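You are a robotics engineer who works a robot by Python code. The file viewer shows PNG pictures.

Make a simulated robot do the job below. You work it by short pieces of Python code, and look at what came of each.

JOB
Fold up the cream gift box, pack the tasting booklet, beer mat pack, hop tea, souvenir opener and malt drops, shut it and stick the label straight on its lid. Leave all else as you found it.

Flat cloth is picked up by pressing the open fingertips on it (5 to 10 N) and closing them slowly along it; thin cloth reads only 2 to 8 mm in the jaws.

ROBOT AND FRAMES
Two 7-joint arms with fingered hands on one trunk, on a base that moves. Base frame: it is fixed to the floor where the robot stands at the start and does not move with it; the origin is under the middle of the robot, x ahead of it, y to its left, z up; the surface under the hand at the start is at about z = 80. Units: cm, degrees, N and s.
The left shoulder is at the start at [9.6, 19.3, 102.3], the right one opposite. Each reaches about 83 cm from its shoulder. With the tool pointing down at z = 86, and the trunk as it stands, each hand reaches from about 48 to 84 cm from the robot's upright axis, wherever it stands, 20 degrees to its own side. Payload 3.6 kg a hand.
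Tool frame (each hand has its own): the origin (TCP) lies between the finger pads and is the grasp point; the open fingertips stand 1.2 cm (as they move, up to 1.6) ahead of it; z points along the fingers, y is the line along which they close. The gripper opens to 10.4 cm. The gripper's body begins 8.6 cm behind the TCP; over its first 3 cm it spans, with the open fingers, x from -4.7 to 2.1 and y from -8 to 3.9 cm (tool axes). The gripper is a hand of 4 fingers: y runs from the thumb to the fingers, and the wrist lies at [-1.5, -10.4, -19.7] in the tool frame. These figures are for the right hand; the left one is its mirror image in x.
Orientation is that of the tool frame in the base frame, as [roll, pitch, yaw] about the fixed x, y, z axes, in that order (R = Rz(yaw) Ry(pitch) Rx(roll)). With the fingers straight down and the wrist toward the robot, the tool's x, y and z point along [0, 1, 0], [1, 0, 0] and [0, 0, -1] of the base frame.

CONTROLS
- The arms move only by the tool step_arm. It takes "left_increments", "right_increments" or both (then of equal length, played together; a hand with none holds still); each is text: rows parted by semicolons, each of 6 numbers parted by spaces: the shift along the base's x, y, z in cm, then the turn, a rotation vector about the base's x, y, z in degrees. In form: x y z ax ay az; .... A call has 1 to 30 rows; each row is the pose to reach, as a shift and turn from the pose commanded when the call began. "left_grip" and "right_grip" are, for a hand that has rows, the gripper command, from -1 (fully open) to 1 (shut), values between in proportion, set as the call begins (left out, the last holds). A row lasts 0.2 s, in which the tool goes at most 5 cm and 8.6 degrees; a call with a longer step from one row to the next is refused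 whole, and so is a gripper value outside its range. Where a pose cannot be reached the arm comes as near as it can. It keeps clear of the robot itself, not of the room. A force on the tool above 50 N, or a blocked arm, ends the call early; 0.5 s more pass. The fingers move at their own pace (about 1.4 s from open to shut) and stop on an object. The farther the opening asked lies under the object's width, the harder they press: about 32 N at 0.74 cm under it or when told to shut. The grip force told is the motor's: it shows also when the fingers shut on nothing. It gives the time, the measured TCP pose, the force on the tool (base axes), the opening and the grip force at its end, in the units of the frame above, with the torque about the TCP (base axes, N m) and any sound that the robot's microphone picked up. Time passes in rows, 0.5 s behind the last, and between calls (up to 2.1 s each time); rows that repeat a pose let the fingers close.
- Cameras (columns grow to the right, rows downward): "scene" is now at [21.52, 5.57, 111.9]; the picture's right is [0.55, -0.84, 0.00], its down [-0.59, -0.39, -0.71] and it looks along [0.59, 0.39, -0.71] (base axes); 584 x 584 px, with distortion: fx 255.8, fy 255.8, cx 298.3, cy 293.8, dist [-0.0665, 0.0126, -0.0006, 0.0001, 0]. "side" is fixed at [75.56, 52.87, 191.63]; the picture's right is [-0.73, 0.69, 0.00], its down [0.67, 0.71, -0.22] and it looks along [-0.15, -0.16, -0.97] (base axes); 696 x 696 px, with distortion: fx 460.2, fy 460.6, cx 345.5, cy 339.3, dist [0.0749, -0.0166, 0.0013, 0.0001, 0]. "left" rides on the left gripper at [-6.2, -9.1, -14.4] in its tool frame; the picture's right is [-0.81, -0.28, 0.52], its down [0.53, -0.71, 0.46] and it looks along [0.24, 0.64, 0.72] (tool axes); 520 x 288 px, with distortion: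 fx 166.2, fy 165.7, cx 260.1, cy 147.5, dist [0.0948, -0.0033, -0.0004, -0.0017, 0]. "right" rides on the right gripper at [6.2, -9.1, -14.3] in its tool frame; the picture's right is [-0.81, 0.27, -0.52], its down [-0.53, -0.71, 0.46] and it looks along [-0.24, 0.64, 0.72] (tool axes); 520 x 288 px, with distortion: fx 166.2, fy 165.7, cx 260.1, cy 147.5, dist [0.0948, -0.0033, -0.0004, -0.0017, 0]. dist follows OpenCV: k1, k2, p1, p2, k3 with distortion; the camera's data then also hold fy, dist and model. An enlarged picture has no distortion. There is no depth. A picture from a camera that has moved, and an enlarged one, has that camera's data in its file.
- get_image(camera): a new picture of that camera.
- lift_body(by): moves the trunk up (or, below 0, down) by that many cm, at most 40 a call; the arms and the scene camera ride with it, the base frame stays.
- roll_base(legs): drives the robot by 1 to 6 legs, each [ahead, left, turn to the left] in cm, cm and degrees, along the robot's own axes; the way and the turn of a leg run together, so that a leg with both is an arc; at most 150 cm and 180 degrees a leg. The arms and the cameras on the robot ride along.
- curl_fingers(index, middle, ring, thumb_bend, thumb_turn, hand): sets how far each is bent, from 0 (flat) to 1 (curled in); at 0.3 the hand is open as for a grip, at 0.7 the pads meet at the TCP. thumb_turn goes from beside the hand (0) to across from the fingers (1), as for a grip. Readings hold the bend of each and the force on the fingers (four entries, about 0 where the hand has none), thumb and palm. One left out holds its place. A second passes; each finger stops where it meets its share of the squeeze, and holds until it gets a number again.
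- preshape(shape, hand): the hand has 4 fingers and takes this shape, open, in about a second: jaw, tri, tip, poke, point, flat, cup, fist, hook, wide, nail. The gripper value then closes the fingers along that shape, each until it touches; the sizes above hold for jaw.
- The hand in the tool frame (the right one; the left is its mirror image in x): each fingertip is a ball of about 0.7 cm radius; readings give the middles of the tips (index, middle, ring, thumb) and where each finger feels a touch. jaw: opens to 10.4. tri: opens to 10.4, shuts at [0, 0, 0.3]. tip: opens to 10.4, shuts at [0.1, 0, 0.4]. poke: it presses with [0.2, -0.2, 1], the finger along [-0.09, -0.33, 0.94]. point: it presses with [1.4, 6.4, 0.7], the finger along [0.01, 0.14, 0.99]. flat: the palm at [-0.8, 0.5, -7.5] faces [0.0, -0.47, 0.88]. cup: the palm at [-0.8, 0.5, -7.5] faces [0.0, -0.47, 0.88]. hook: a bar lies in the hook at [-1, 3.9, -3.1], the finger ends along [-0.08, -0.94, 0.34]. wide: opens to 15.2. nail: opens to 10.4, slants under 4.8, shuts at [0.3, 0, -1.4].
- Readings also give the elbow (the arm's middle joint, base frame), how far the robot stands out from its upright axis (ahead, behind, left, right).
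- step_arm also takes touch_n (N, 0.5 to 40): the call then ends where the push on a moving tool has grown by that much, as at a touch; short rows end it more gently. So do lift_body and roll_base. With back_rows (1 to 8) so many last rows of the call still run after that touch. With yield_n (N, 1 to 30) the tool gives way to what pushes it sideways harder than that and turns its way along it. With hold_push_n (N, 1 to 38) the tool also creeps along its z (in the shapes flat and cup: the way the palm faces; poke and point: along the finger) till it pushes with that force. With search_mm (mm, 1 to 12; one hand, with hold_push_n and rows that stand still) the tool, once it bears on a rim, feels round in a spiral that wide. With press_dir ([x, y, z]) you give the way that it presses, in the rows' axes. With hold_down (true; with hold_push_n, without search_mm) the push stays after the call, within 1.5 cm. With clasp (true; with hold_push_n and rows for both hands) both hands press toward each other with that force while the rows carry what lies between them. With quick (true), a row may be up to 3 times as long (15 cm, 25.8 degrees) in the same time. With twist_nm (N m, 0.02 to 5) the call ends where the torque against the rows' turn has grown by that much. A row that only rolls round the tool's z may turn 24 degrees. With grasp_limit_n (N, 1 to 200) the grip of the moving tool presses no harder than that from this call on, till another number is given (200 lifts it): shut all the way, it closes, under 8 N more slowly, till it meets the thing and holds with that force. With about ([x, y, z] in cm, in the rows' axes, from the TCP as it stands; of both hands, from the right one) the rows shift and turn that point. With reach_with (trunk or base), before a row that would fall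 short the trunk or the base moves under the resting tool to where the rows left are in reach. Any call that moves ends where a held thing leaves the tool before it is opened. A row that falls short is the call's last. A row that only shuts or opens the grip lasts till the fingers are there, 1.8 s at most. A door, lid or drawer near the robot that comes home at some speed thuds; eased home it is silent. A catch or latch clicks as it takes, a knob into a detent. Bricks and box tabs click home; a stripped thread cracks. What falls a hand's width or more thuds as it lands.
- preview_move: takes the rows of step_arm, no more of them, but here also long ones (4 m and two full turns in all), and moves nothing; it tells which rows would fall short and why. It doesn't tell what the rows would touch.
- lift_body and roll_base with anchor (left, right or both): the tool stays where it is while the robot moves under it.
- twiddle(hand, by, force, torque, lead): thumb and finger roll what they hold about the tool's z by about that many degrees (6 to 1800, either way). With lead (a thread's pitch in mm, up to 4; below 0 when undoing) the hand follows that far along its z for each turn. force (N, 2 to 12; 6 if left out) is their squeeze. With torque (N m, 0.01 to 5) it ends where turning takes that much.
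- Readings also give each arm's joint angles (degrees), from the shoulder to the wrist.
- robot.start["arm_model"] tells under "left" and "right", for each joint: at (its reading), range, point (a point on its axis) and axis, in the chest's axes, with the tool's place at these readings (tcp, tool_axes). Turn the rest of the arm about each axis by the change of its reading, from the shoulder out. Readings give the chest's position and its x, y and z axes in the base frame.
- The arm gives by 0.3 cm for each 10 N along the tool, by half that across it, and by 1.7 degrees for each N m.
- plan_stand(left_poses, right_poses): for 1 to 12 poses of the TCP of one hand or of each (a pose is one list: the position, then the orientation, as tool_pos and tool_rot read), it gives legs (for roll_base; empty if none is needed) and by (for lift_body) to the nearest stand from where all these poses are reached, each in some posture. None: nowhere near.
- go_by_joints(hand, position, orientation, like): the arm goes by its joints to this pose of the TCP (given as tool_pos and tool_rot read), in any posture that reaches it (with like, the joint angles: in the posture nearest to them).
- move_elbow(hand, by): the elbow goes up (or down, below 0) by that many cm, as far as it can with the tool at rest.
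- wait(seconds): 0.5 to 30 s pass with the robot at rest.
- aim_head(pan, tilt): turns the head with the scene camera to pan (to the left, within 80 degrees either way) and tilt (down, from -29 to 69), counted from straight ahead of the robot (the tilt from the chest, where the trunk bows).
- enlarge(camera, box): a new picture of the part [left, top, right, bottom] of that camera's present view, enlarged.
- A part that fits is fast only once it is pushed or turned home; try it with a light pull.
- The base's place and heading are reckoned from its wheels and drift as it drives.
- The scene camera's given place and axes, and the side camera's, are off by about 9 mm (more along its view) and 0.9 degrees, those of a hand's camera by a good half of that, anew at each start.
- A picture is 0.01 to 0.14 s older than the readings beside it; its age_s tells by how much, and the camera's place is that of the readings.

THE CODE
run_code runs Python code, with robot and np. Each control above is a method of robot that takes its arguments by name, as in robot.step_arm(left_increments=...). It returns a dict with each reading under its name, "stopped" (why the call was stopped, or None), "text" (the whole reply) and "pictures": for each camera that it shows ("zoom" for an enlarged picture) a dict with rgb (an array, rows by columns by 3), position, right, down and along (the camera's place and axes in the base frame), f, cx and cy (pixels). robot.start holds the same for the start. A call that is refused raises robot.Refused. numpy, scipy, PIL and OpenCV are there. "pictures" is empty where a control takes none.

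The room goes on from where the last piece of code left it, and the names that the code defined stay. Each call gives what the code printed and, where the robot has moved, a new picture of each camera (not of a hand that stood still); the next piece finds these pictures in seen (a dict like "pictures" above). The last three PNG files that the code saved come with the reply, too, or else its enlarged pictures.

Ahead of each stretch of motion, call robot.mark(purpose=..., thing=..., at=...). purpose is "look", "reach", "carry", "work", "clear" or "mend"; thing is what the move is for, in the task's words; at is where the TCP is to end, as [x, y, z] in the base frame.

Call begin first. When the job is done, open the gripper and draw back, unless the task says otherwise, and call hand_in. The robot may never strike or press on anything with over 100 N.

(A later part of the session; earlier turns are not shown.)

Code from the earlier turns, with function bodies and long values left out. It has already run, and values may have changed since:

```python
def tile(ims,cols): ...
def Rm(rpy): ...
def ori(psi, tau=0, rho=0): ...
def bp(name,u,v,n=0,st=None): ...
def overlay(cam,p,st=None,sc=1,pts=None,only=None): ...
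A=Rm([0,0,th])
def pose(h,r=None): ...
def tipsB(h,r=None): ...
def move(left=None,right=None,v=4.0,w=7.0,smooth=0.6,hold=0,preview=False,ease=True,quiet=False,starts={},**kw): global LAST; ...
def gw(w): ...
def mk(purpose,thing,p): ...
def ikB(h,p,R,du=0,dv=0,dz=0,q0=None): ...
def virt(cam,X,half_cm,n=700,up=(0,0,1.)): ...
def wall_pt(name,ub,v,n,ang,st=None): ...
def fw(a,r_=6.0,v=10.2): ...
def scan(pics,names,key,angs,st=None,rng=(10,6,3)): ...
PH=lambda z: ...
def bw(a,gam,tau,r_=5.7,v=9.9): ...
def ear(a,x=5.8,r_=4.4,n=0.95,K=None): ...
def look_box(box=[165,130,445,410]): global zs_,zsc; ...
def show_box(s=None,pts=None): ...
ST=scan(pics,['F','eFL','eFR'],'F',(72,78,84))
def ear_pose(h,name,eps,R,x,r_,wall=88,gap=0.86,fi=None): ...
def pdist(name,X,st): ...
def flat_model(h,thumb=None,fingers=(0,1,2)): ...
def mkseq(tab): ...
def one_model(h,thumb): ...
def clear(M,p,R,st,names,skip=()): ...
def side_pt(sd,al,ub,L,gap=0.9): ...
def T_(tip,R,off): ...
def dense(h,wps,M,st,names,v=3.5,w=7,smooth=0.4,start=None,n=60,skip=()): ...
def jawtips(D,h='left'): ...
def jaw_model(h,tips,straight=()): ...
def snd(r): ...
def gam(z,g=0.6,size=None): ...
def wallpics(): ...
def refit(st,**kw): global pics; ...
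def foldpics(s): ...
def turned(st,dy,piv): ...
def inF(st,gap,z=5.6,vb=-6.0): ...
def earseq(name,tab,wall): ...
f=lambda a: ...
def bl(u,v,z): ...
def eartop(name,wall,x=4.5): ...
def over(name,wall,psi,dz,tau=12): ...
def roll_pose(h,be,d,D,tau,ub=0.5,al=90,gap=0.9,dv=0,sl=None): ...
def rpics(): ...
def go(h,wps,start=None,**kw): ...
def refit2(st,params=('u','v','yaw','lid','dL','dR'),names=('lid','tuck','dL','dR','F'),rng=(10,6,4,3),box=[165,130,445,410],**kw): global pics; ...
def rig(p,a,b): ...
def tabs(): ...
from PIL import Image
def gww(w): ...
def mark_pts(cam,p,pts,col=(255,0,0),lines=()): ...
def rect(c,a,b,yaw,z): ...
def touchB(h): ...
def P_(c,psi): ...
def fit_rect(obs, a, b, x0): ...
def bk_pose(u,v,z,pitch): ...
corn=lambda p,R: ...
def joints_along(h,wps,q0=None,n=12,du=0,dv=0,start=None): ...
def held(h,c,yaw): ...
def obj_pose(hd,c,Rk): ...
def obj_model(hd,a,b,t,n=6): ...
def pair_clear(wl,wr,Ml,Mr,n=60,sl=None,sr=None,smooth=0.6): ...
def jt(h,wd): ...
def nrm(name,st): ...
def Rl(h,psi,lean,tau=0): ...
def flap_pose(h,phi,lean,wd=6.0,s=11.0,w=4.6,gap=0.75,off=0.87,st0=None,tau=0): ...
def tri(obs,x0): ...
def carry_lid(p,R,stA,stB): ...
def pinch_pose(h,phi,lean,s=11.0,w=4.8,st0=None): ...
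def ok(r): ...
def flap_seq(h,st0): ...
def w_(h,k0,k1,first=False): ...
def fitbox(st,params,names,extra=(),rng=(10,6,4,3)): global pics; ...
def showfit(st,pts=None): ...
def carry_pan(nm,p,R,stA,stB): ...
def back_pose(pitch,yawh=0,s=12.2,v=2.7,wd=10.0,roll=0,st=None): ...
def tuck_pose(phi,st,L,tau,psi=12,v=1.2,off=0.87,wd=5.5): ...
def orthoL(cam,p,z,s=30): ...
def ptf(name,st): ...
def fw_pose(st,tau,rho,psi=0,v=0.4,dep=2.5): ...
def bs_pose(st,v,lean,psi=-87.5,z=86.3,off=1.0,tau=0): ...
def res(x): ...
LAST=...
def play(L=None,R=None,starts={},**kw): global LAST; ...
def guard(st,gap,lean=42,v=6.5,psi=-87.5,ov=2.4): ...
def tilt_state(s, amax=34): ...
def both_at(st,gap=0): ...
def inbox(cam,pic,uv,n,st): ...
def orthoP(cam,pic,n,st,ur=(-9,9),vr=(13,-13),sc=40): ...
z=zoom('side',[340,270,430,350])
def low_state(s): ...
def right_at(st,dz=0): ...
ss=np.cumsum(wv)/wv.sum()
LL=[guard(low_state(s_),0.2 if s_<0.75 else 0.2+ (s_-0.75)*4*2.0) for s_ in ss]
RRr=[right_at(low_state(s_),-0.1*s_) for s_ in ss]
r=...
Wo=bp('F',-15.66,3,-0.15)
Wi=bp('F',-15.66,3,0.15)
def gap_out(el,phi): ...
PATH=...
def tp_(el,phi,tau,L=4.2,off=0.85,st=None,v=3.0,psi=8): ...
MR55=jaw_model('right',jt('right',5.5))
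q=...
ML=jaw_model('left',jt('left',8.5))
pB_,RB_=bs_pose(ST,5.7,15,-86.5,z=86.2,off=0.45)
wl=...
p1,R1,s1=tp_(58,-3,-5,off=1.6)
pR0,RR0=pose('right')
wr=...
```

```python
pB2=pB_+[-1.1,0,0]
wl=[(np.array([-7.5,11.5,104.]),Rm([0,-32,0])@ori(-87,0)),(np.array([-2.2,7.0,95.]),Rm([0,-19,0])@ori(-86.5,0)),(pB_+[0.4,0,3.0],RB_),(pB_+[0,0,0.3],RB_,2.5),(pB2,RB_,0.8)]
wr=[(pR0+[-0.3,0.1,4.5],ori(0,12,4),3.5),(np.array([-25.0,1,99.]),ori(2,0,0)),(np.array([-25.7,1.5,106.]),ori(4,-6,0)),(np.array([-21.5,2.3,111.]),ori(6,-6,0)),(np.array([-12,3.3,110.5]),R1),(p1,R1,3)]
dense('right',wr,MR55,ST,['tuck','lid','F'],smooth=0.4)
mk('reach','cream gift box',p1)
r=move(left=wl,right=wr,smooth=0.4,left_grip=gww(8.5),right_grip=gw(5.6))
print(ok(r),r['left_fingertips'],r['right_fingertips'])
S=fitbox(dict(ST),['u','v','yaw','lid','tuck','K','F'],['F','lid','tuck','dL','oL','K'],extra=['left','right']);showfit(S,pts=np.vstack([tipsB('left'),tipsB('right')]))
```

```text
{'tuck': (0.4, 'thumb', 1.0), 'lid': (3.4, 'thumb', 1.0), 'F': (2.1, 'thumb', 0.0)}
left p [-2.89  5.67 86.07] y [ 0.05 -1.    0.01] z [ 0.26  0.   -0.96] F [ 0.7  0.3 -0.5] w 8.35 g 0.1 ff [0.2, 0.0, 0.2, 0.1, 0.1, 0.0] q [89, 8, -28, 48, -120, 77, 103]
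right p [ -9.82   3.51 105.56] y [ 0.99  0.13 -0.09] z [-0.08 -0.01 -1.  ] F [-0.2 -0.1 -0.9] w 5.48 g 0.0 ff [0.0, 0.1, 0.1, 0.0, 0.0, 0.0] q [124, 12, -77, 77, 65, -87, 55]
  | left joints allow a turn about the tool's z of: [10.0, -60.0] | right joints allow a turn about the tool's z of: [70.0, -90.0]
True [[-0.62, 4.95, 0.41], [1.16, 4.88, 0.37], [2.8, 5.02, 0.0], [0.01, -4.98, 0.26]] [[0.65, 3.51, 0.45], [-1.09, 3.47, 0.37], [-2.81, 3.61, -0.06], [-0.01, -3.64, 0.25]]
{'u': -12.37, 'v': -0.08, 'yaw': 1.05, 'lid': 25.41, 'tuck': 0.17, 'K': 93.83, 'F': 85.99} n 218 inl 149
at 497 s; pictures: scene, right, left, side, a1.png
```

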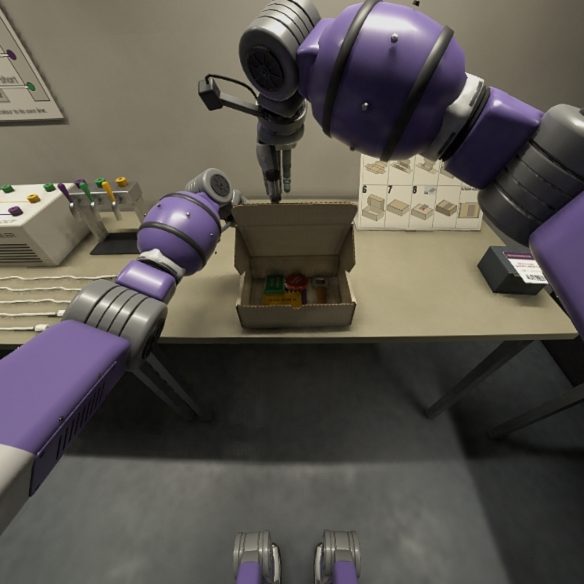

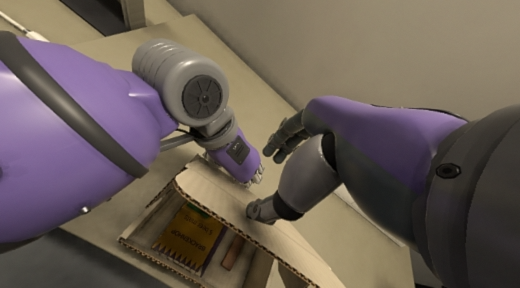

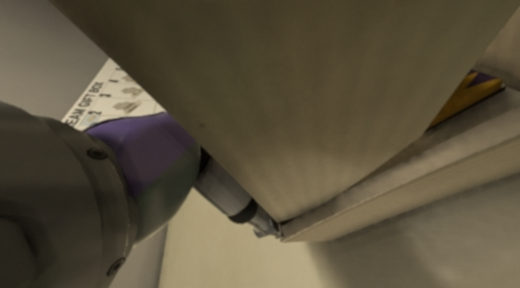

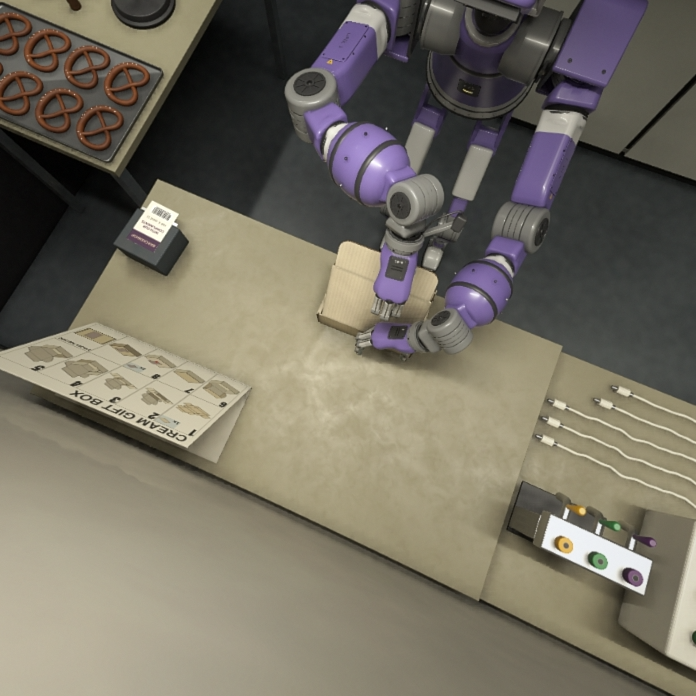

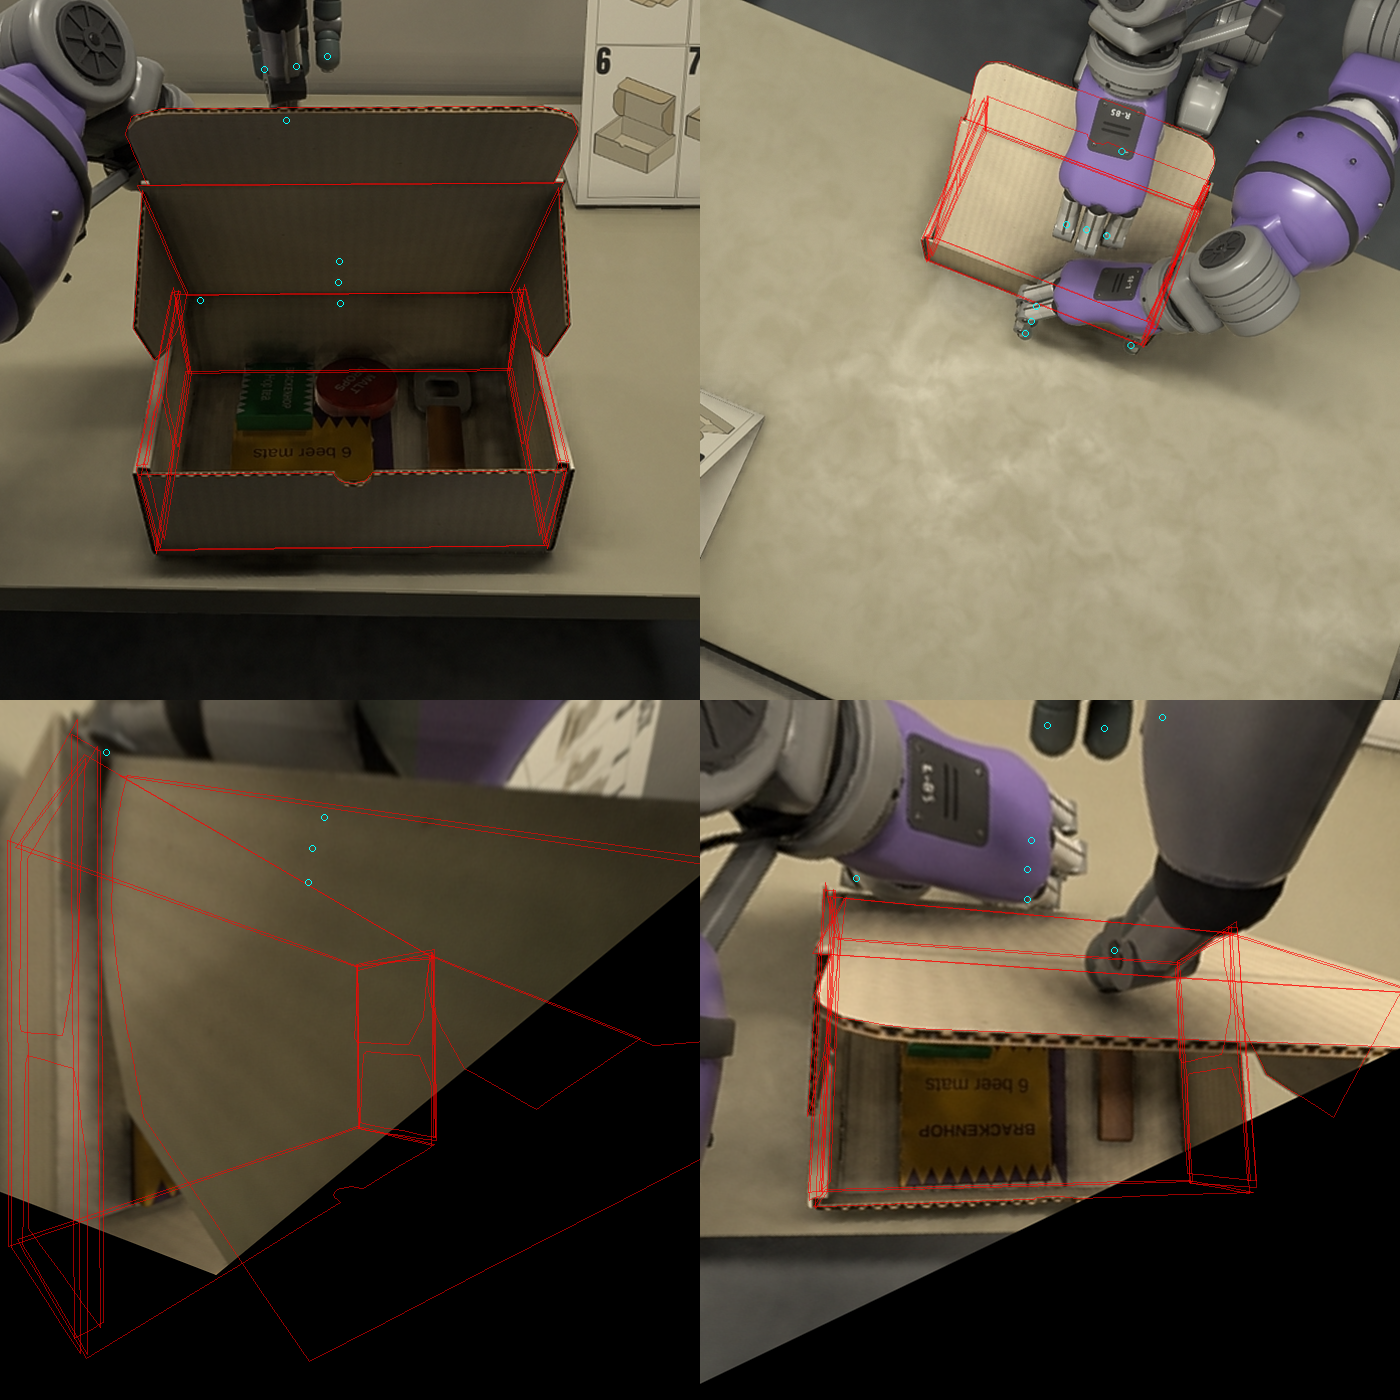

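```python
for prm,st0 in ((['u','v','yaw','lid','tuck'],ST),(['u','v','yaw','lid','tuck','K'],ST),(['u','v','yaw','lid','tuck','K'],dict(ST,K=91,lid=30))):
    S=fitbox(dict(st0),prm,['F','lid','tuck','dL','dR','K'],extra=['right'])
    print('  hinge',np.round(bp('K',15.75,3,0,S),2),'wall',np.round(bp('F',-15.66,3,0,S),2),'crease',np.round(bp('lid',31.15,3,0,S),2),'tip',np.round(bp('tuck',38.3,3,0,S),2))
ims=[]
for cam,X,hh in (('side',bp('K',15.75,-11,0),3.5),('side',bp('K',15.75,1,0),4),('scene',bp('F',-15.66,11.5,0),3),('scene',bp('F',-15.66,-11.5,0),3),('scene',bp('K',15.75,11.5,0),3),('scene',bp('K',15.75,-11.5,0),3)):
    pc=virt(cam,X,hh,n=460,up=(1.,0,0) if cam=='side' else (0,0,1.));ims.append(overlay(cam,pc,S,only=['K','F','lid']))
tile(ims,3).save('a1.png')
```

```text
{'u': -12.78, 'v': -0.01, 'yaw': 0.89, 'lid': 35.05, 'tuck': -4.25} n 212 inl 156
  hinge [-4.57  3.12 88.14] wall [-20.86   2.87  88.06] crease [-12.74   2.99 101.19] tip [-16.07   2.94 107.52]
{'u': -12.76, 'v': -0.07, 'yaw': 0.89, 'lid': 28.49, 'tuck': -0.38, 'K': 90.98} n 210 inl 157
  hinge [-5.09  3.05 88.15] wall [-20.83   2.8   88.06] crease [-12.66   2.93 101.56] tip [-16.14   2.88 107.8 ]
{'u': -12.76, 'v': -0.08, 'yaw': 0.91, 'lid': 28.15, 'tuck': -0.25, 'K': 91.18} n 210 inl 155
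  hinge [-5.12  3.05 88.15] wall [-20.83   2.8   88.06] crease [-12.66   2.93 101.57] tip [-16.14   2.87 107.82]
at 497 s; pictures: a1.png
```

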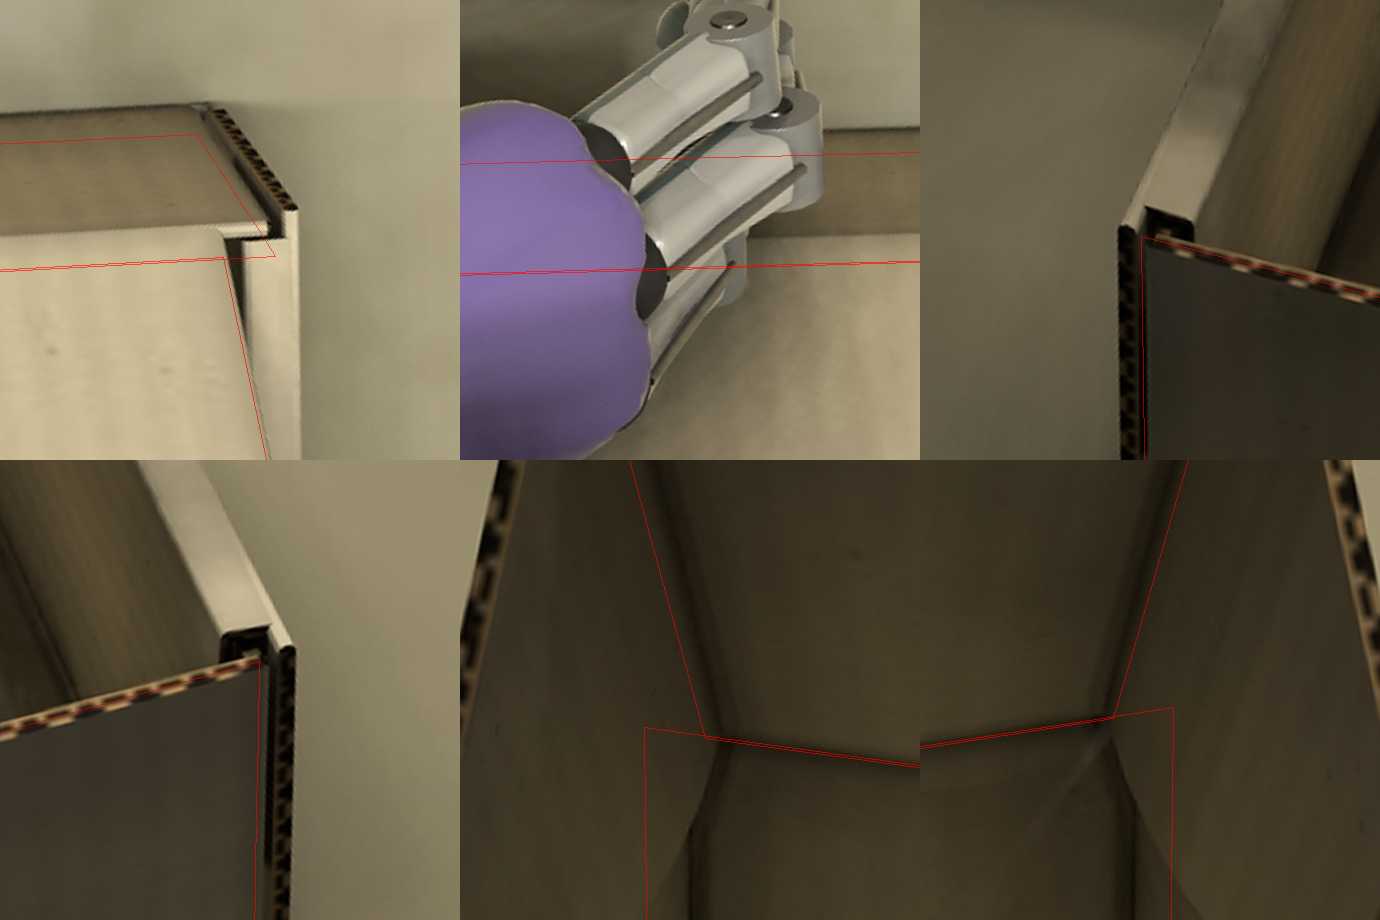

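```python
ST.update(u=-12.78,v=-0.05,yaw=0.9,K=90.3,F=89.0,lid=29,tuck=0)
def tp_(el,phi,tau,L=4.2,off=0.85,st=None,v=3.0,psi=8):
    st=st or ST
    p,R,s=tuck_pose(phi,dict(st,lid=180-st['K']-el),L,tau,psi=psi,v=v,off=off);return p,R,s
PA=[(58,0,-5),(53,1,-4.5),(46,3,-3),(39,5,-1),(32,7,2),(25,9,6),(18,11,10),(11,13,16),(5,15,22),(1.8,20,28),(2,32,35),(2.7,44,42),(3.7,54,48),(5,62,52),(6.5,68,54),(6.5,68,54),(6.5,68,54)]
seq=[tp_(*x)[:2] for x in PA]
print(np.round(pose('right')[0],2),np.round([s[0] for s in seq],1).tolist())
pv=play(None,seq,preview=True)
if 'every row is in reach' in pv['text']:
    mk('work','cream gift box',seq[-1][0])
    r=play(None,seq)
    Sx=tp_(*PA[-1])[2]
    S=fitbox(Sx,['u','v','yaw','lid','tuck'],['F','lid','tuck'],extra=['left','right']);showfit(S,pts=tipsB('right'))
    R_,t_=ptf('tuck',S);print('thumb on tuck',np.round((tipsB('right')[3]-t_)@R_-[31.15,0,0],2))
```

```text
[ -9.82   3.51 105.56] [[-11.2, 3.5, 105.2], [-12.7, 3.4, 104.3], [-14.7, 3.4, 102.8], [-16.5, 3.4, 101.1], [-18.0, 3.4, 99.3], [-19.3, 3.3, 97.3], [-20.3, 3.3, 95.2], [-21.1, 3.3, 93.1], [-21.5, 3.3, 91.2], [-21.7, 3.2, 90.1], [-21.8, 3.2, 89.6], [-21.7, 3.2, 89.3], [-21.6, 3.1, 89.3], [-21.4, 3.1, 89.4], [-21.2, 3.1, 89.7], [-21.2, 3.1, 89.7], [-21.2, 3.1, 89.7]]
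every row is in reach
right fingertips at the last pose, as now bent (base frame): [[38.9, 36.7, 92.3], [39.9, 35.3, 92.3], [40.5, 33.7, 92.5], [35.7, 33.9, 86.6]]
left p [-2.73  5.66 86.22] y [ 0.05 -1.    0.01] z [ 0.26  0.   -0.97] F [2.7 0.9 2. ] w 8.64 g 0.1 ff [1.5, 0.1, 0.0, 0.0, 1.7, 0.0] q [89, 8, -27, 48, -120, 77, 103]
right p [-21.61   3.23  89.97] y [0.58 0.09 0.81] z [ 0.8   0.13 -0.59] F [-5.3 -0.4  5.2] w 5.73 g 0.0 ff [0.1, 0.0, 0.0, 0.0, 8.3, 0.0] q [98, 22, -117, 121, -34, -100, 107]
  | left_mean force: [2.71, 1.08, 0.89] | left_touch: [[-1.45, 4.82, -2.13], -, -, [-0.81, -5.17, -2.15]] | right_mean force: [-5.09, -1.69, 6.37] | right_touch: [-, -, -, [-0.53, -3.98, 1.07]] | right joints allow a turn about the tool's z of: [120.0, -130.0]
{'u': -12.47, 'v': -0.23, 'yaw': -0.14, 'lid': 83.6, 'tuck': 63.34} n 85 inl 65
thumb on tuck [ 4.35  3.18 -1.38]
at 501 s; pictures: scene, right, side, a1.png
```

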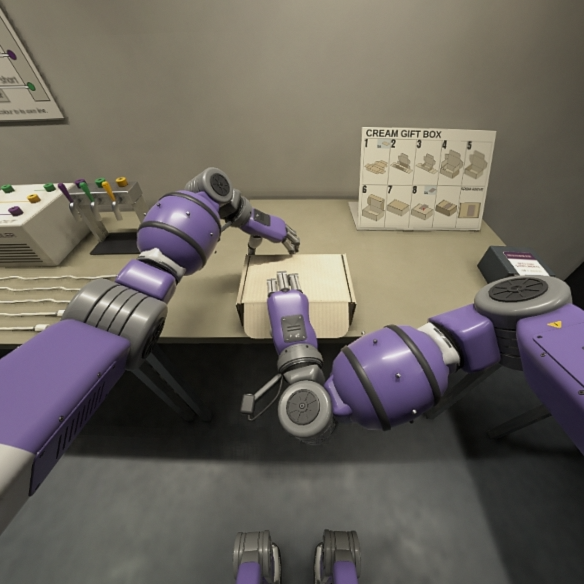

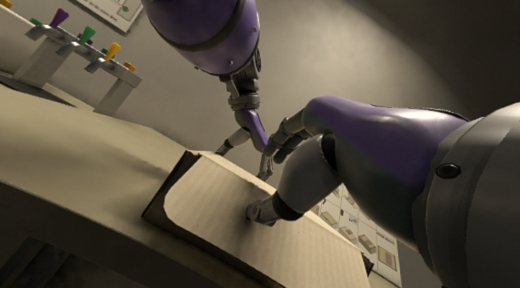

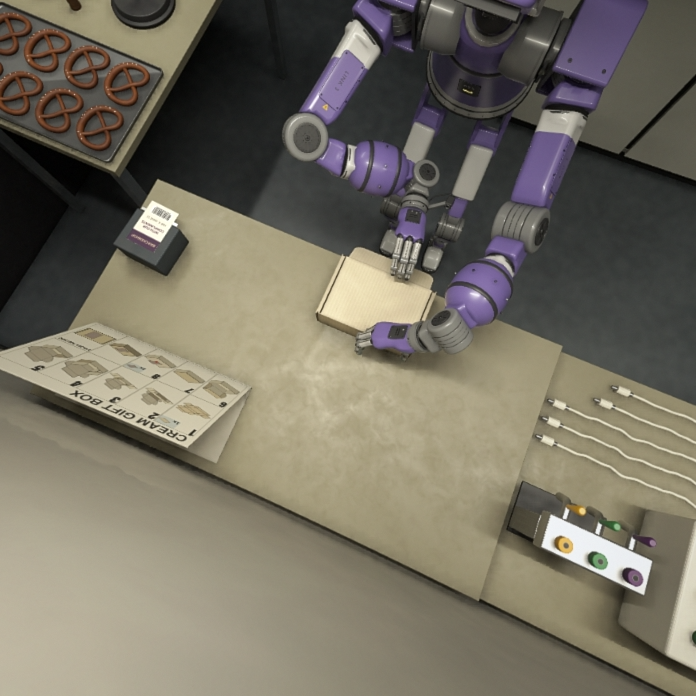

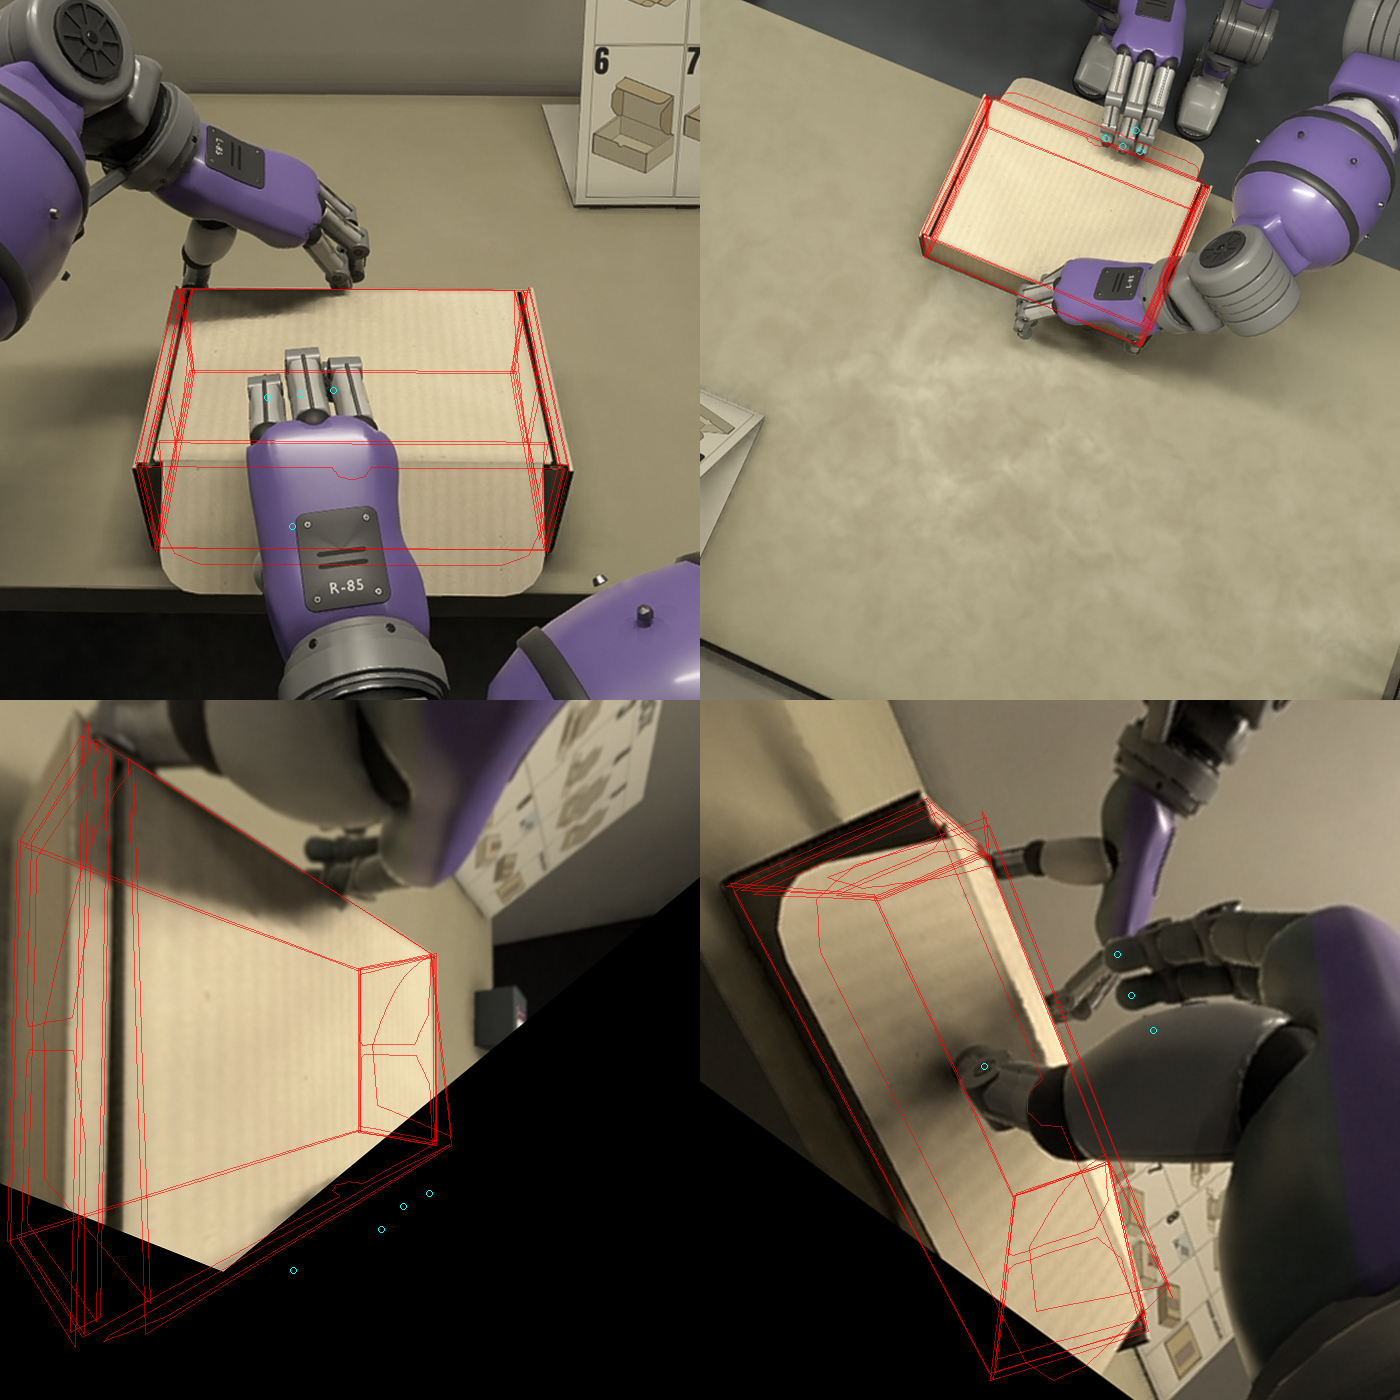

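```python
S=fitbox(dict(ST,u=-12.5,yaw=0,v=-0.2,lid=87.5,tuck=50),['u','v','yaw','lid','tuck'],['F','lid','tuck'],extra=['right']);showfit(S,pts=tipsB('right'))
R_,t_=ptf('tuck',S);print('thumb on tuck',np.round((tipsB('right')[3]-t_)@R_-[31.15,0,0],2),'touch',np.round((np.array(touchB('right'),float).reshape(-1,3)[-1]-t_)@R_-[31.15,0,0],2) if True else '')
Fw=np.array(LAST['right_mean force'])@A;print('force B',Fw,'in tuck frame',np.round(Fw@R_,2))
print('  hinge',np.round(bp('K',15.75,3,0,S),2),'wall',np.round(bp('F',-15.66,3,0,S),2),'crease',np.round(bp('lid',31.15,3,0,S),2),'tip',np.round(bp('tuck',38.3,3,0,S),2))
z=virt('right',tipsB('right')[3],3.5);Image.fromarray(z['rgb']).save('a2.png')
```

```text
{'u': -12.48, 'v': -0.17, 'yaw': -0.16, 'lid': 90.78, 'tuck': 33.58} n 106 inl 90
3 [-22.99   2.5   86.12] from tip centre [ 0.5  -0.48 -0.75]
Traceback (most recent call last):
  File "code228", line 2, in <module>
    R_,t_=ptf('tuck',S);print('thumb on tuck',np.round((tipsB('right')[3]-t_)@R_-[31.15,0,0],2),'touch',np.round((np.array(touchB('right'),float).reshape(-1,3)[-1]-t_)@R_-[31.15,0,0],2) if True else '')
                                                                                                                  ~~~~~~~~~~~~~~~~~~~~~~~~~~~~~~~~~~~~~~~^^^^^^
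ValueError: cannot reshape array of size 1 into shape (3)
at 501 s; pictures: a1.png
```

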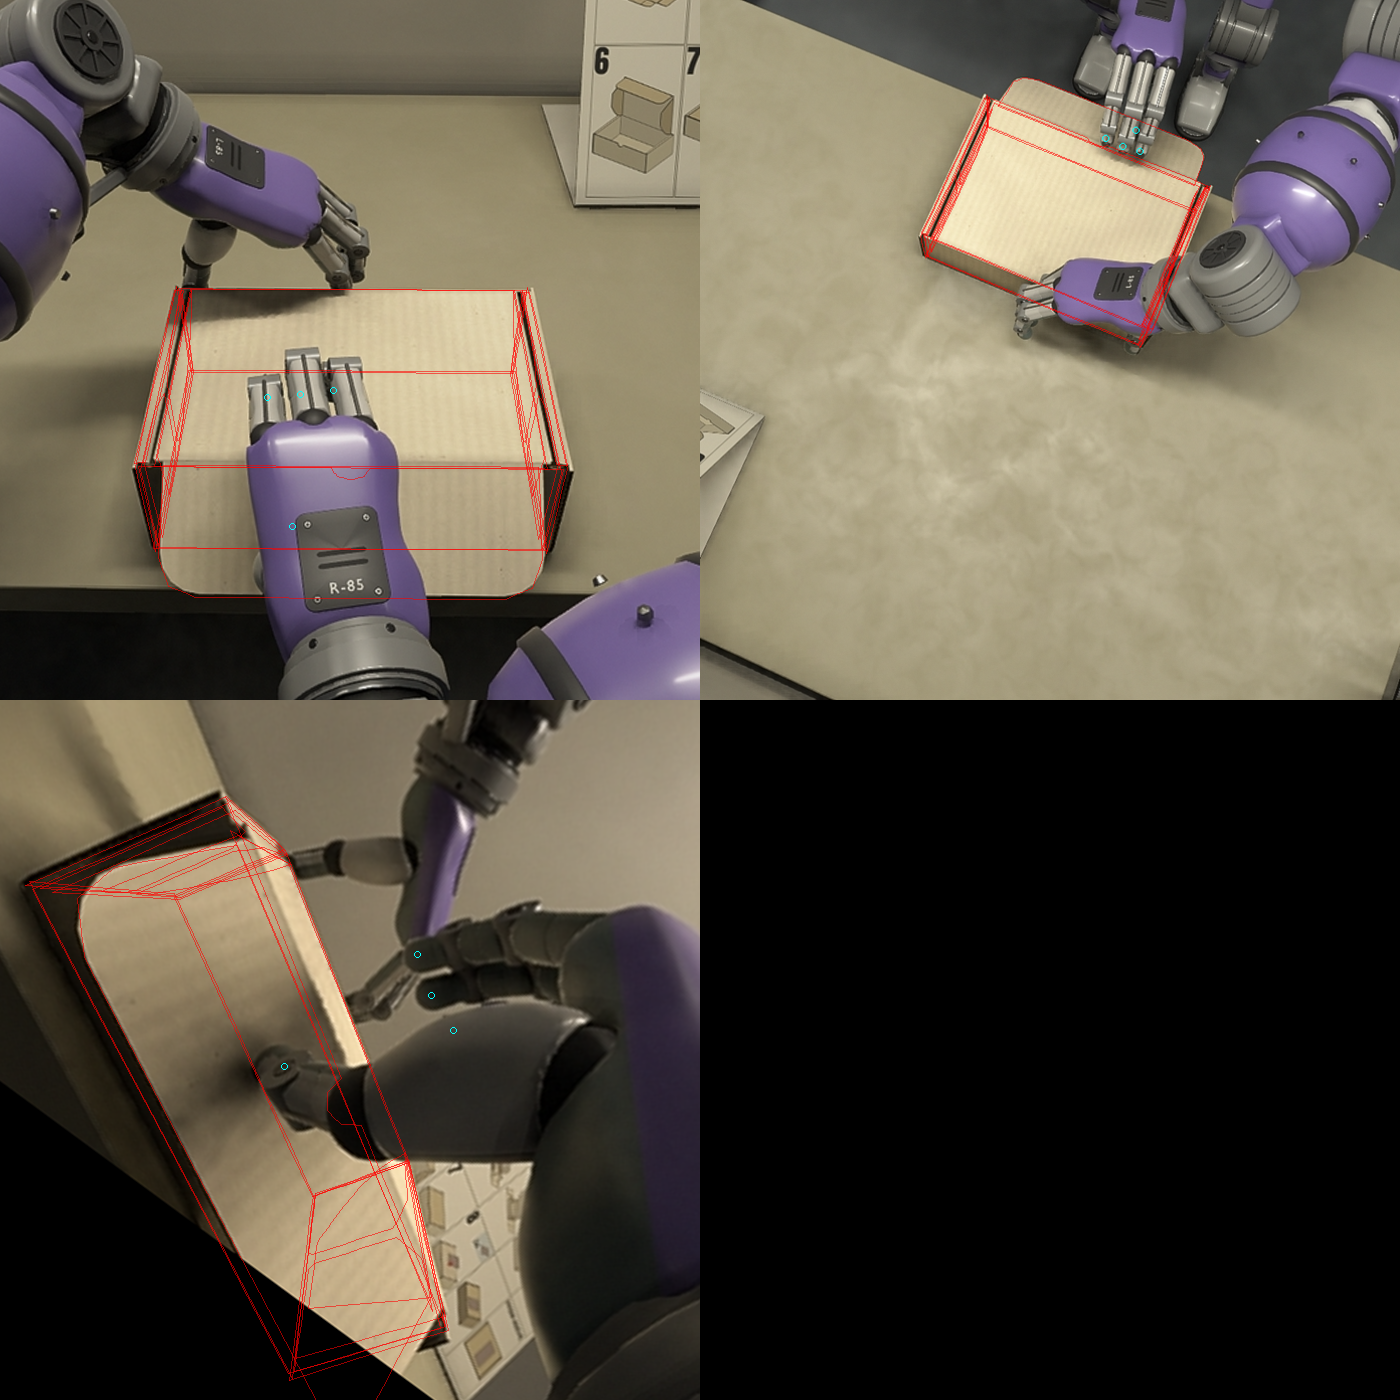

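```python
ims=[]
for cam,X,hh in (('side',bp('F',-15.66,11.3,0,S),3),('side',bp('F',-15.66,-11.3,0,S),3),('right',bp('F',-15.0,11.3,0,S),3.5),('scene',bp('F',-15.66,11.3,0,S),3),('scene',bp('F',-15.66,-11.3,0,S),3),('right',tipsB('right')[3],3.5)):
    pc=virt(cam,X,hh,n=500,up=(1.,0,0) if cam=='side' else (0,0,1.));arr=(pc['rgb']/255.)**0.6*255;pc['rgb']=arr.astype(np.uint8);ims.append(overlay(cam,pc,S,only=['F','tuck']))
tile(ims,3).save('a1.png')
R_,t_=ptf('tuck',S);print('thumb on tuck',np.round((tipsB('right')[3]-t_)@R_-[31.15,0,0],2))
Fw=np.array(LAST['right_mean force'])@A;print('force B',Fw,'in tuck frame',np.round(Fw@R_,2))
print('  hinge',np.round(bp('K',15.75,3,0,S),2),'wall',np.round(bp('F',-15.66,3,0,S),2),'crease',np.round(bp('lid',31.15,3,0,S),2),'tip',np.round(bp('tuck',38.3,3,0,S),2))
```

```text
thumb on tuck [ 3.38  3.12 -1.14]
force B [-5.34068587  0.49119692  6.37      ] in tuck frame [ 0.77  0.48 -8.28]
  hinge [-4.67  2.8  88.15] wall [-20.46   2.85  88.06] crease [-20.06   2.85  87.86] tip [-25.94   2.86  83.79]
at 501 s; pictures: a1.png
```

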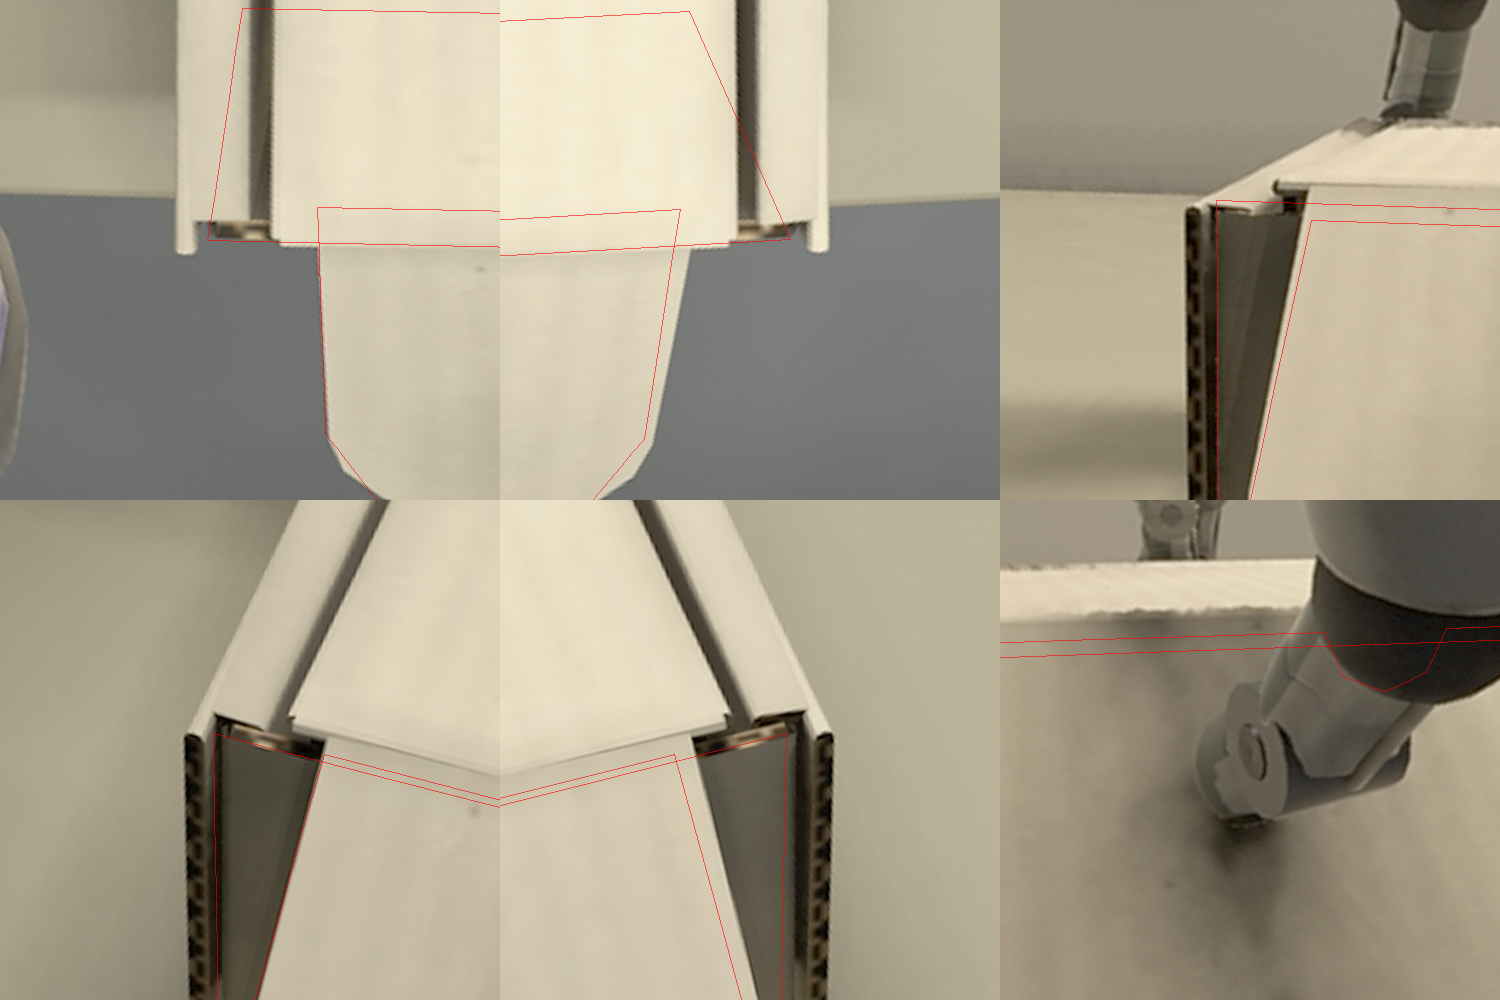

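```python
ST.update(u=-12.55,v=-0.17,yaw=-0.15,K=90.6,F=90.7,lid=88.4,tuck=42)
print('  hinge',np.round(bp('K',15.75,3,0),2),'wall',np.round(bp('F',-15.66,3,0),2),'crease',np.round(bp('lid',31.15,3,0),2))
TT=np.array(LAST['right_fingertips']);print(TT)
def th_(el,beta,tau,L,defl=0.35,v=3.1,psi=9):
    s=dict(ST,lid=180-ST['K']-el,tuck=beta+el);R=Rm([0,0,ST['yaw']])@ori(psi,tau)
    nrm=ptf('tuck',s)[0][:,2]
    eff=max(0.72,float((R@np.array([-0.5,-0.28,0.82]))@nrm))
    return bp('tuck',31.15+L,v,-(0.15+eff-defl),s)-R@TT[3],R,s
print('now',np.round(th_(1,41,54,3.45,0)[0],2),np.round(pose('right')[0],2))
PB=[(1.2,46,54,3.6),(1.5,53,53.5,3.9),(2.2,60,52.5,4.2),(3.5,66.5,51,4.4),(6,72,49,4.4),(10,75,47.5,4.4),(15,75,47,4.4),(20,74.2,47,4.4),(24.5,73.3,46.5,4.4),(28,73,46.5,4.4),(30.3,74.3,47,4.4),(31,75.5,48,4.4),(31,75.5,48,4.4),(31,75.5,48,4.4)]
seq=[th_(*x) for x in PB]
MRt=jaw_model('right',TT)
for x,(p,R,s) in list(zip(PB,seq))[:-2]: print(x,np.round(p,2),clear(MRt,p,R,s,['tuck','lid','F','table'],skip=[('tuck','thumb')]))
pv=play(None,[s[:2] for s in seq],preview=True)
```

```text
hinge [-4.77  2.81 88.15] wall [-20.3    2.85  88.06] crease [-20.17   2.85  88.42]
[[ 0.65  3.51  0.45]
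 [-1.09  3.47  0.37]
 [-2.81  3.61 -0.06]
 [ 0.03 -3.62  0.29]]
now [-21.6    3.22  90.05] [-21.61   3.23  89.97]
(1.2, 46, 54, 3.6) [-21.3    3.22  89.47] {'tuck': '2.9 t0', 'lid': '2.6 thumb', 'F': '1.8 thumb', 'table': '5.4 thumb'}
(1.5, 53, 53.5, 3.9) [-21.16   3.22  88.93] {'tuck': '2.3 t0', 'lid': '2.1 t0', 'F': '1.7 thumb', 'table': '4.9 thumb'}
(2.2, 60, 52.5, 4.2) [-20.86   3.23  88.47] {'tuck': '1.9 t0', 'lid': '1.4 t0', 'F': '1.4 thumb', 'table': '4.5 thumb'}
(3.5, 66.5, 51, 4.4) [-20.4    3.24  88.28] {'tuck': '1.8 t0', 'lid': '0.9 t0', 'F': '1.1 thumb', 'table': '4.3 thumb'}
(6, 72, 49, 4.4) [-19.81   3.26  88.66] {'tuck': '2.2 t0', 'lid': '0.7 t0', 'F': '0.6 thumb', 'table': '4.8 thumb'}
(10, 75, 47.5, 4.4) [-19.37   3.27  89.57] {'tuck': '2.3 c0', 'lid': '0.7 t0', 'F': '0.2 thumb', 'table': '5.8 thumb'}
(15, 75, 47, 4.4) [-19.06   3.27  90.87] {'tuck': '2.3 c0', 'lid': '0.9 t0', 'F': '-0.1 thumb', 'table': '7.1 thumb'}
(20, 74.2, 47, 4.4) [-18.71   3.27  92.17] {'tuck': '2.3 c0', 'lid': '1.1 t0', 'F': '0.4 thumb', 'table': '8.4 thumb'}
(24.5, 73.3, 46.5, 4.4) [-18.29   3.27  93.3 ] {'tuck': '2.3 c0', 'lid': '1.3 t0', 'F': '1.4 thumb', 'table': '9.5 thumb'}
(28, 73, 46.5, 4.4) [-17.9    3.27  94.15] {'tuck': '2.3 c0', 'lid': '1.5 t0', 'F': '2.2 thumb', 'table': '10.4 thumb'}
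(30.3, 74.3, 47, 4.4) [-17.53   3.27  94.67] {'tuck': '2.3 c0', 'lid': '1.6 t0', 'F': '2.8 thumb', 'table': '10.9 thumb'}
(31, 75.5, 48, 4.4) [-17.39   3.26  94.84] {'tuck': '2.3 c0', 'lid': '1.6 t0', 'F': '2.9 thumb', 'table': '11.0 thumb'}
every row is in reach
right fingertips at the last pose, as now bent (base frame): [[43.0, 38.5, 96.9], [43.9, 37.1, 96.9], [44.6, 35.5, 97.2], [39.2, 35.4, 91.6]]
at 501 s; pictures: scene, side
```

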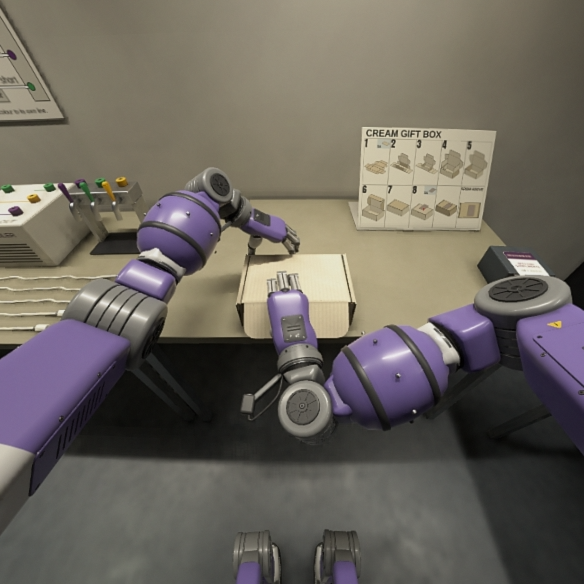

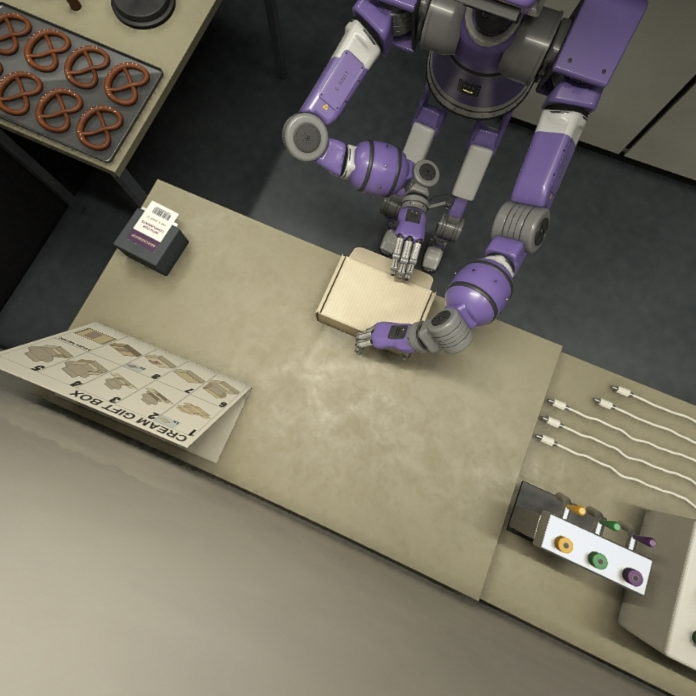

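```python
cmdR=tp_(6.5,68,54,st=dict(ST,u=-12.78,v=-0.05,yaw=0.9,K=90.3,F=89.0))[:2];print(np.round(cmdR[0],2))
sq=[s[:2] for s in seq[:6]]+[seq[5][:2]]*2
mk('work','cream gift box',sq[-1][0])
r=play(None,sq,starts={'right':cmdR});cmdR=sq[-1]
def look_tuck(Sx):
    global S
    S=fitbox(Sx,['u','v','yaw','lid','tuck'],['F','lid','tuck'],extra=['right','left']);showfit(S,pts=tipsB('right'))
    R_,t_=ptf('tuck',S);print('el',round(180-S['K']-S['lid'],1),'thumb on tuck',np.round((tipsB('right')[3]-t_)@R_-[31.15,0,0],2))
    Fw=np.array(LAST.get('right_mean force',LAST['right_force']))@A;print('force B',np.round(Fw,1),'in tuck frame',np.round(Fw@R_,2))
    print('  hinge',np.round(bp('K',15.75,3,0,S),2),'wall',np.round(bp('F',-15.66,3,0,S),2),'crease',np.round(bp('lid',31.15,3,0,S),2),'tip',np.round(bp('tuck',38.3,3,0,S),2))
look_tuck(seq[5][2])
```

```text
[-21.24   3.07  89.66]
left p [-2.69  5.7  86.21] y [ 0.06 -1.    0.01] z [ 0.26  0.   -0.97] F [7.1 1.2 0.8] w 8.39 g 0.4 ff [4.9, 0.0, 0.0, 0.1, 2.8, 0.1] q [89, 8, -27, 47, -120, 77, 103]
right p [-19.78   3.49  89.92] y [0.68 0.11 0.73] z [ 0.72  0.12 -0.68] F [-8.2 -1.1  4.1] w 6.02 g 0.0 ff [0.1, 0.0, 0.1, 0.0, 9.4, 0.0] q [100, 22, -112, 121, -24, -95, 105]
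  | left_mean force: [6.35, 4.05, 1.72] | left_touch: [[-1.15, 4.74, -1.97], -, -, [-0.7, -4.84, -2.03]] | right_mean force: [-6.31, -4.03, 6.47] | right_touch: [-, -, -, [-0.63, -4.71, 1.01]] | right joints allow a turn about the tool's z of: [110.0, -120.0]
{'u': -12.38, 'v': -0.09, 'yaw': 0.46, 'lid': 79.32, 'tuck': 84.47} n 94 inl 75
el 10.1 thumb on tuck [ 4.77  3.13 -1.45]
force B [-7.4 -1.2  6.5] in tuck frame [-4.24 -1.1  -8.87]
  hinge [-4.64  2.97 88.15] wall [-20.16   2.84  88.06] crease [-19.8    2.85  90.85] tip [-21.72   2.83  83.96]
at 503 s; pictures: scene, right, side, a1.png
```

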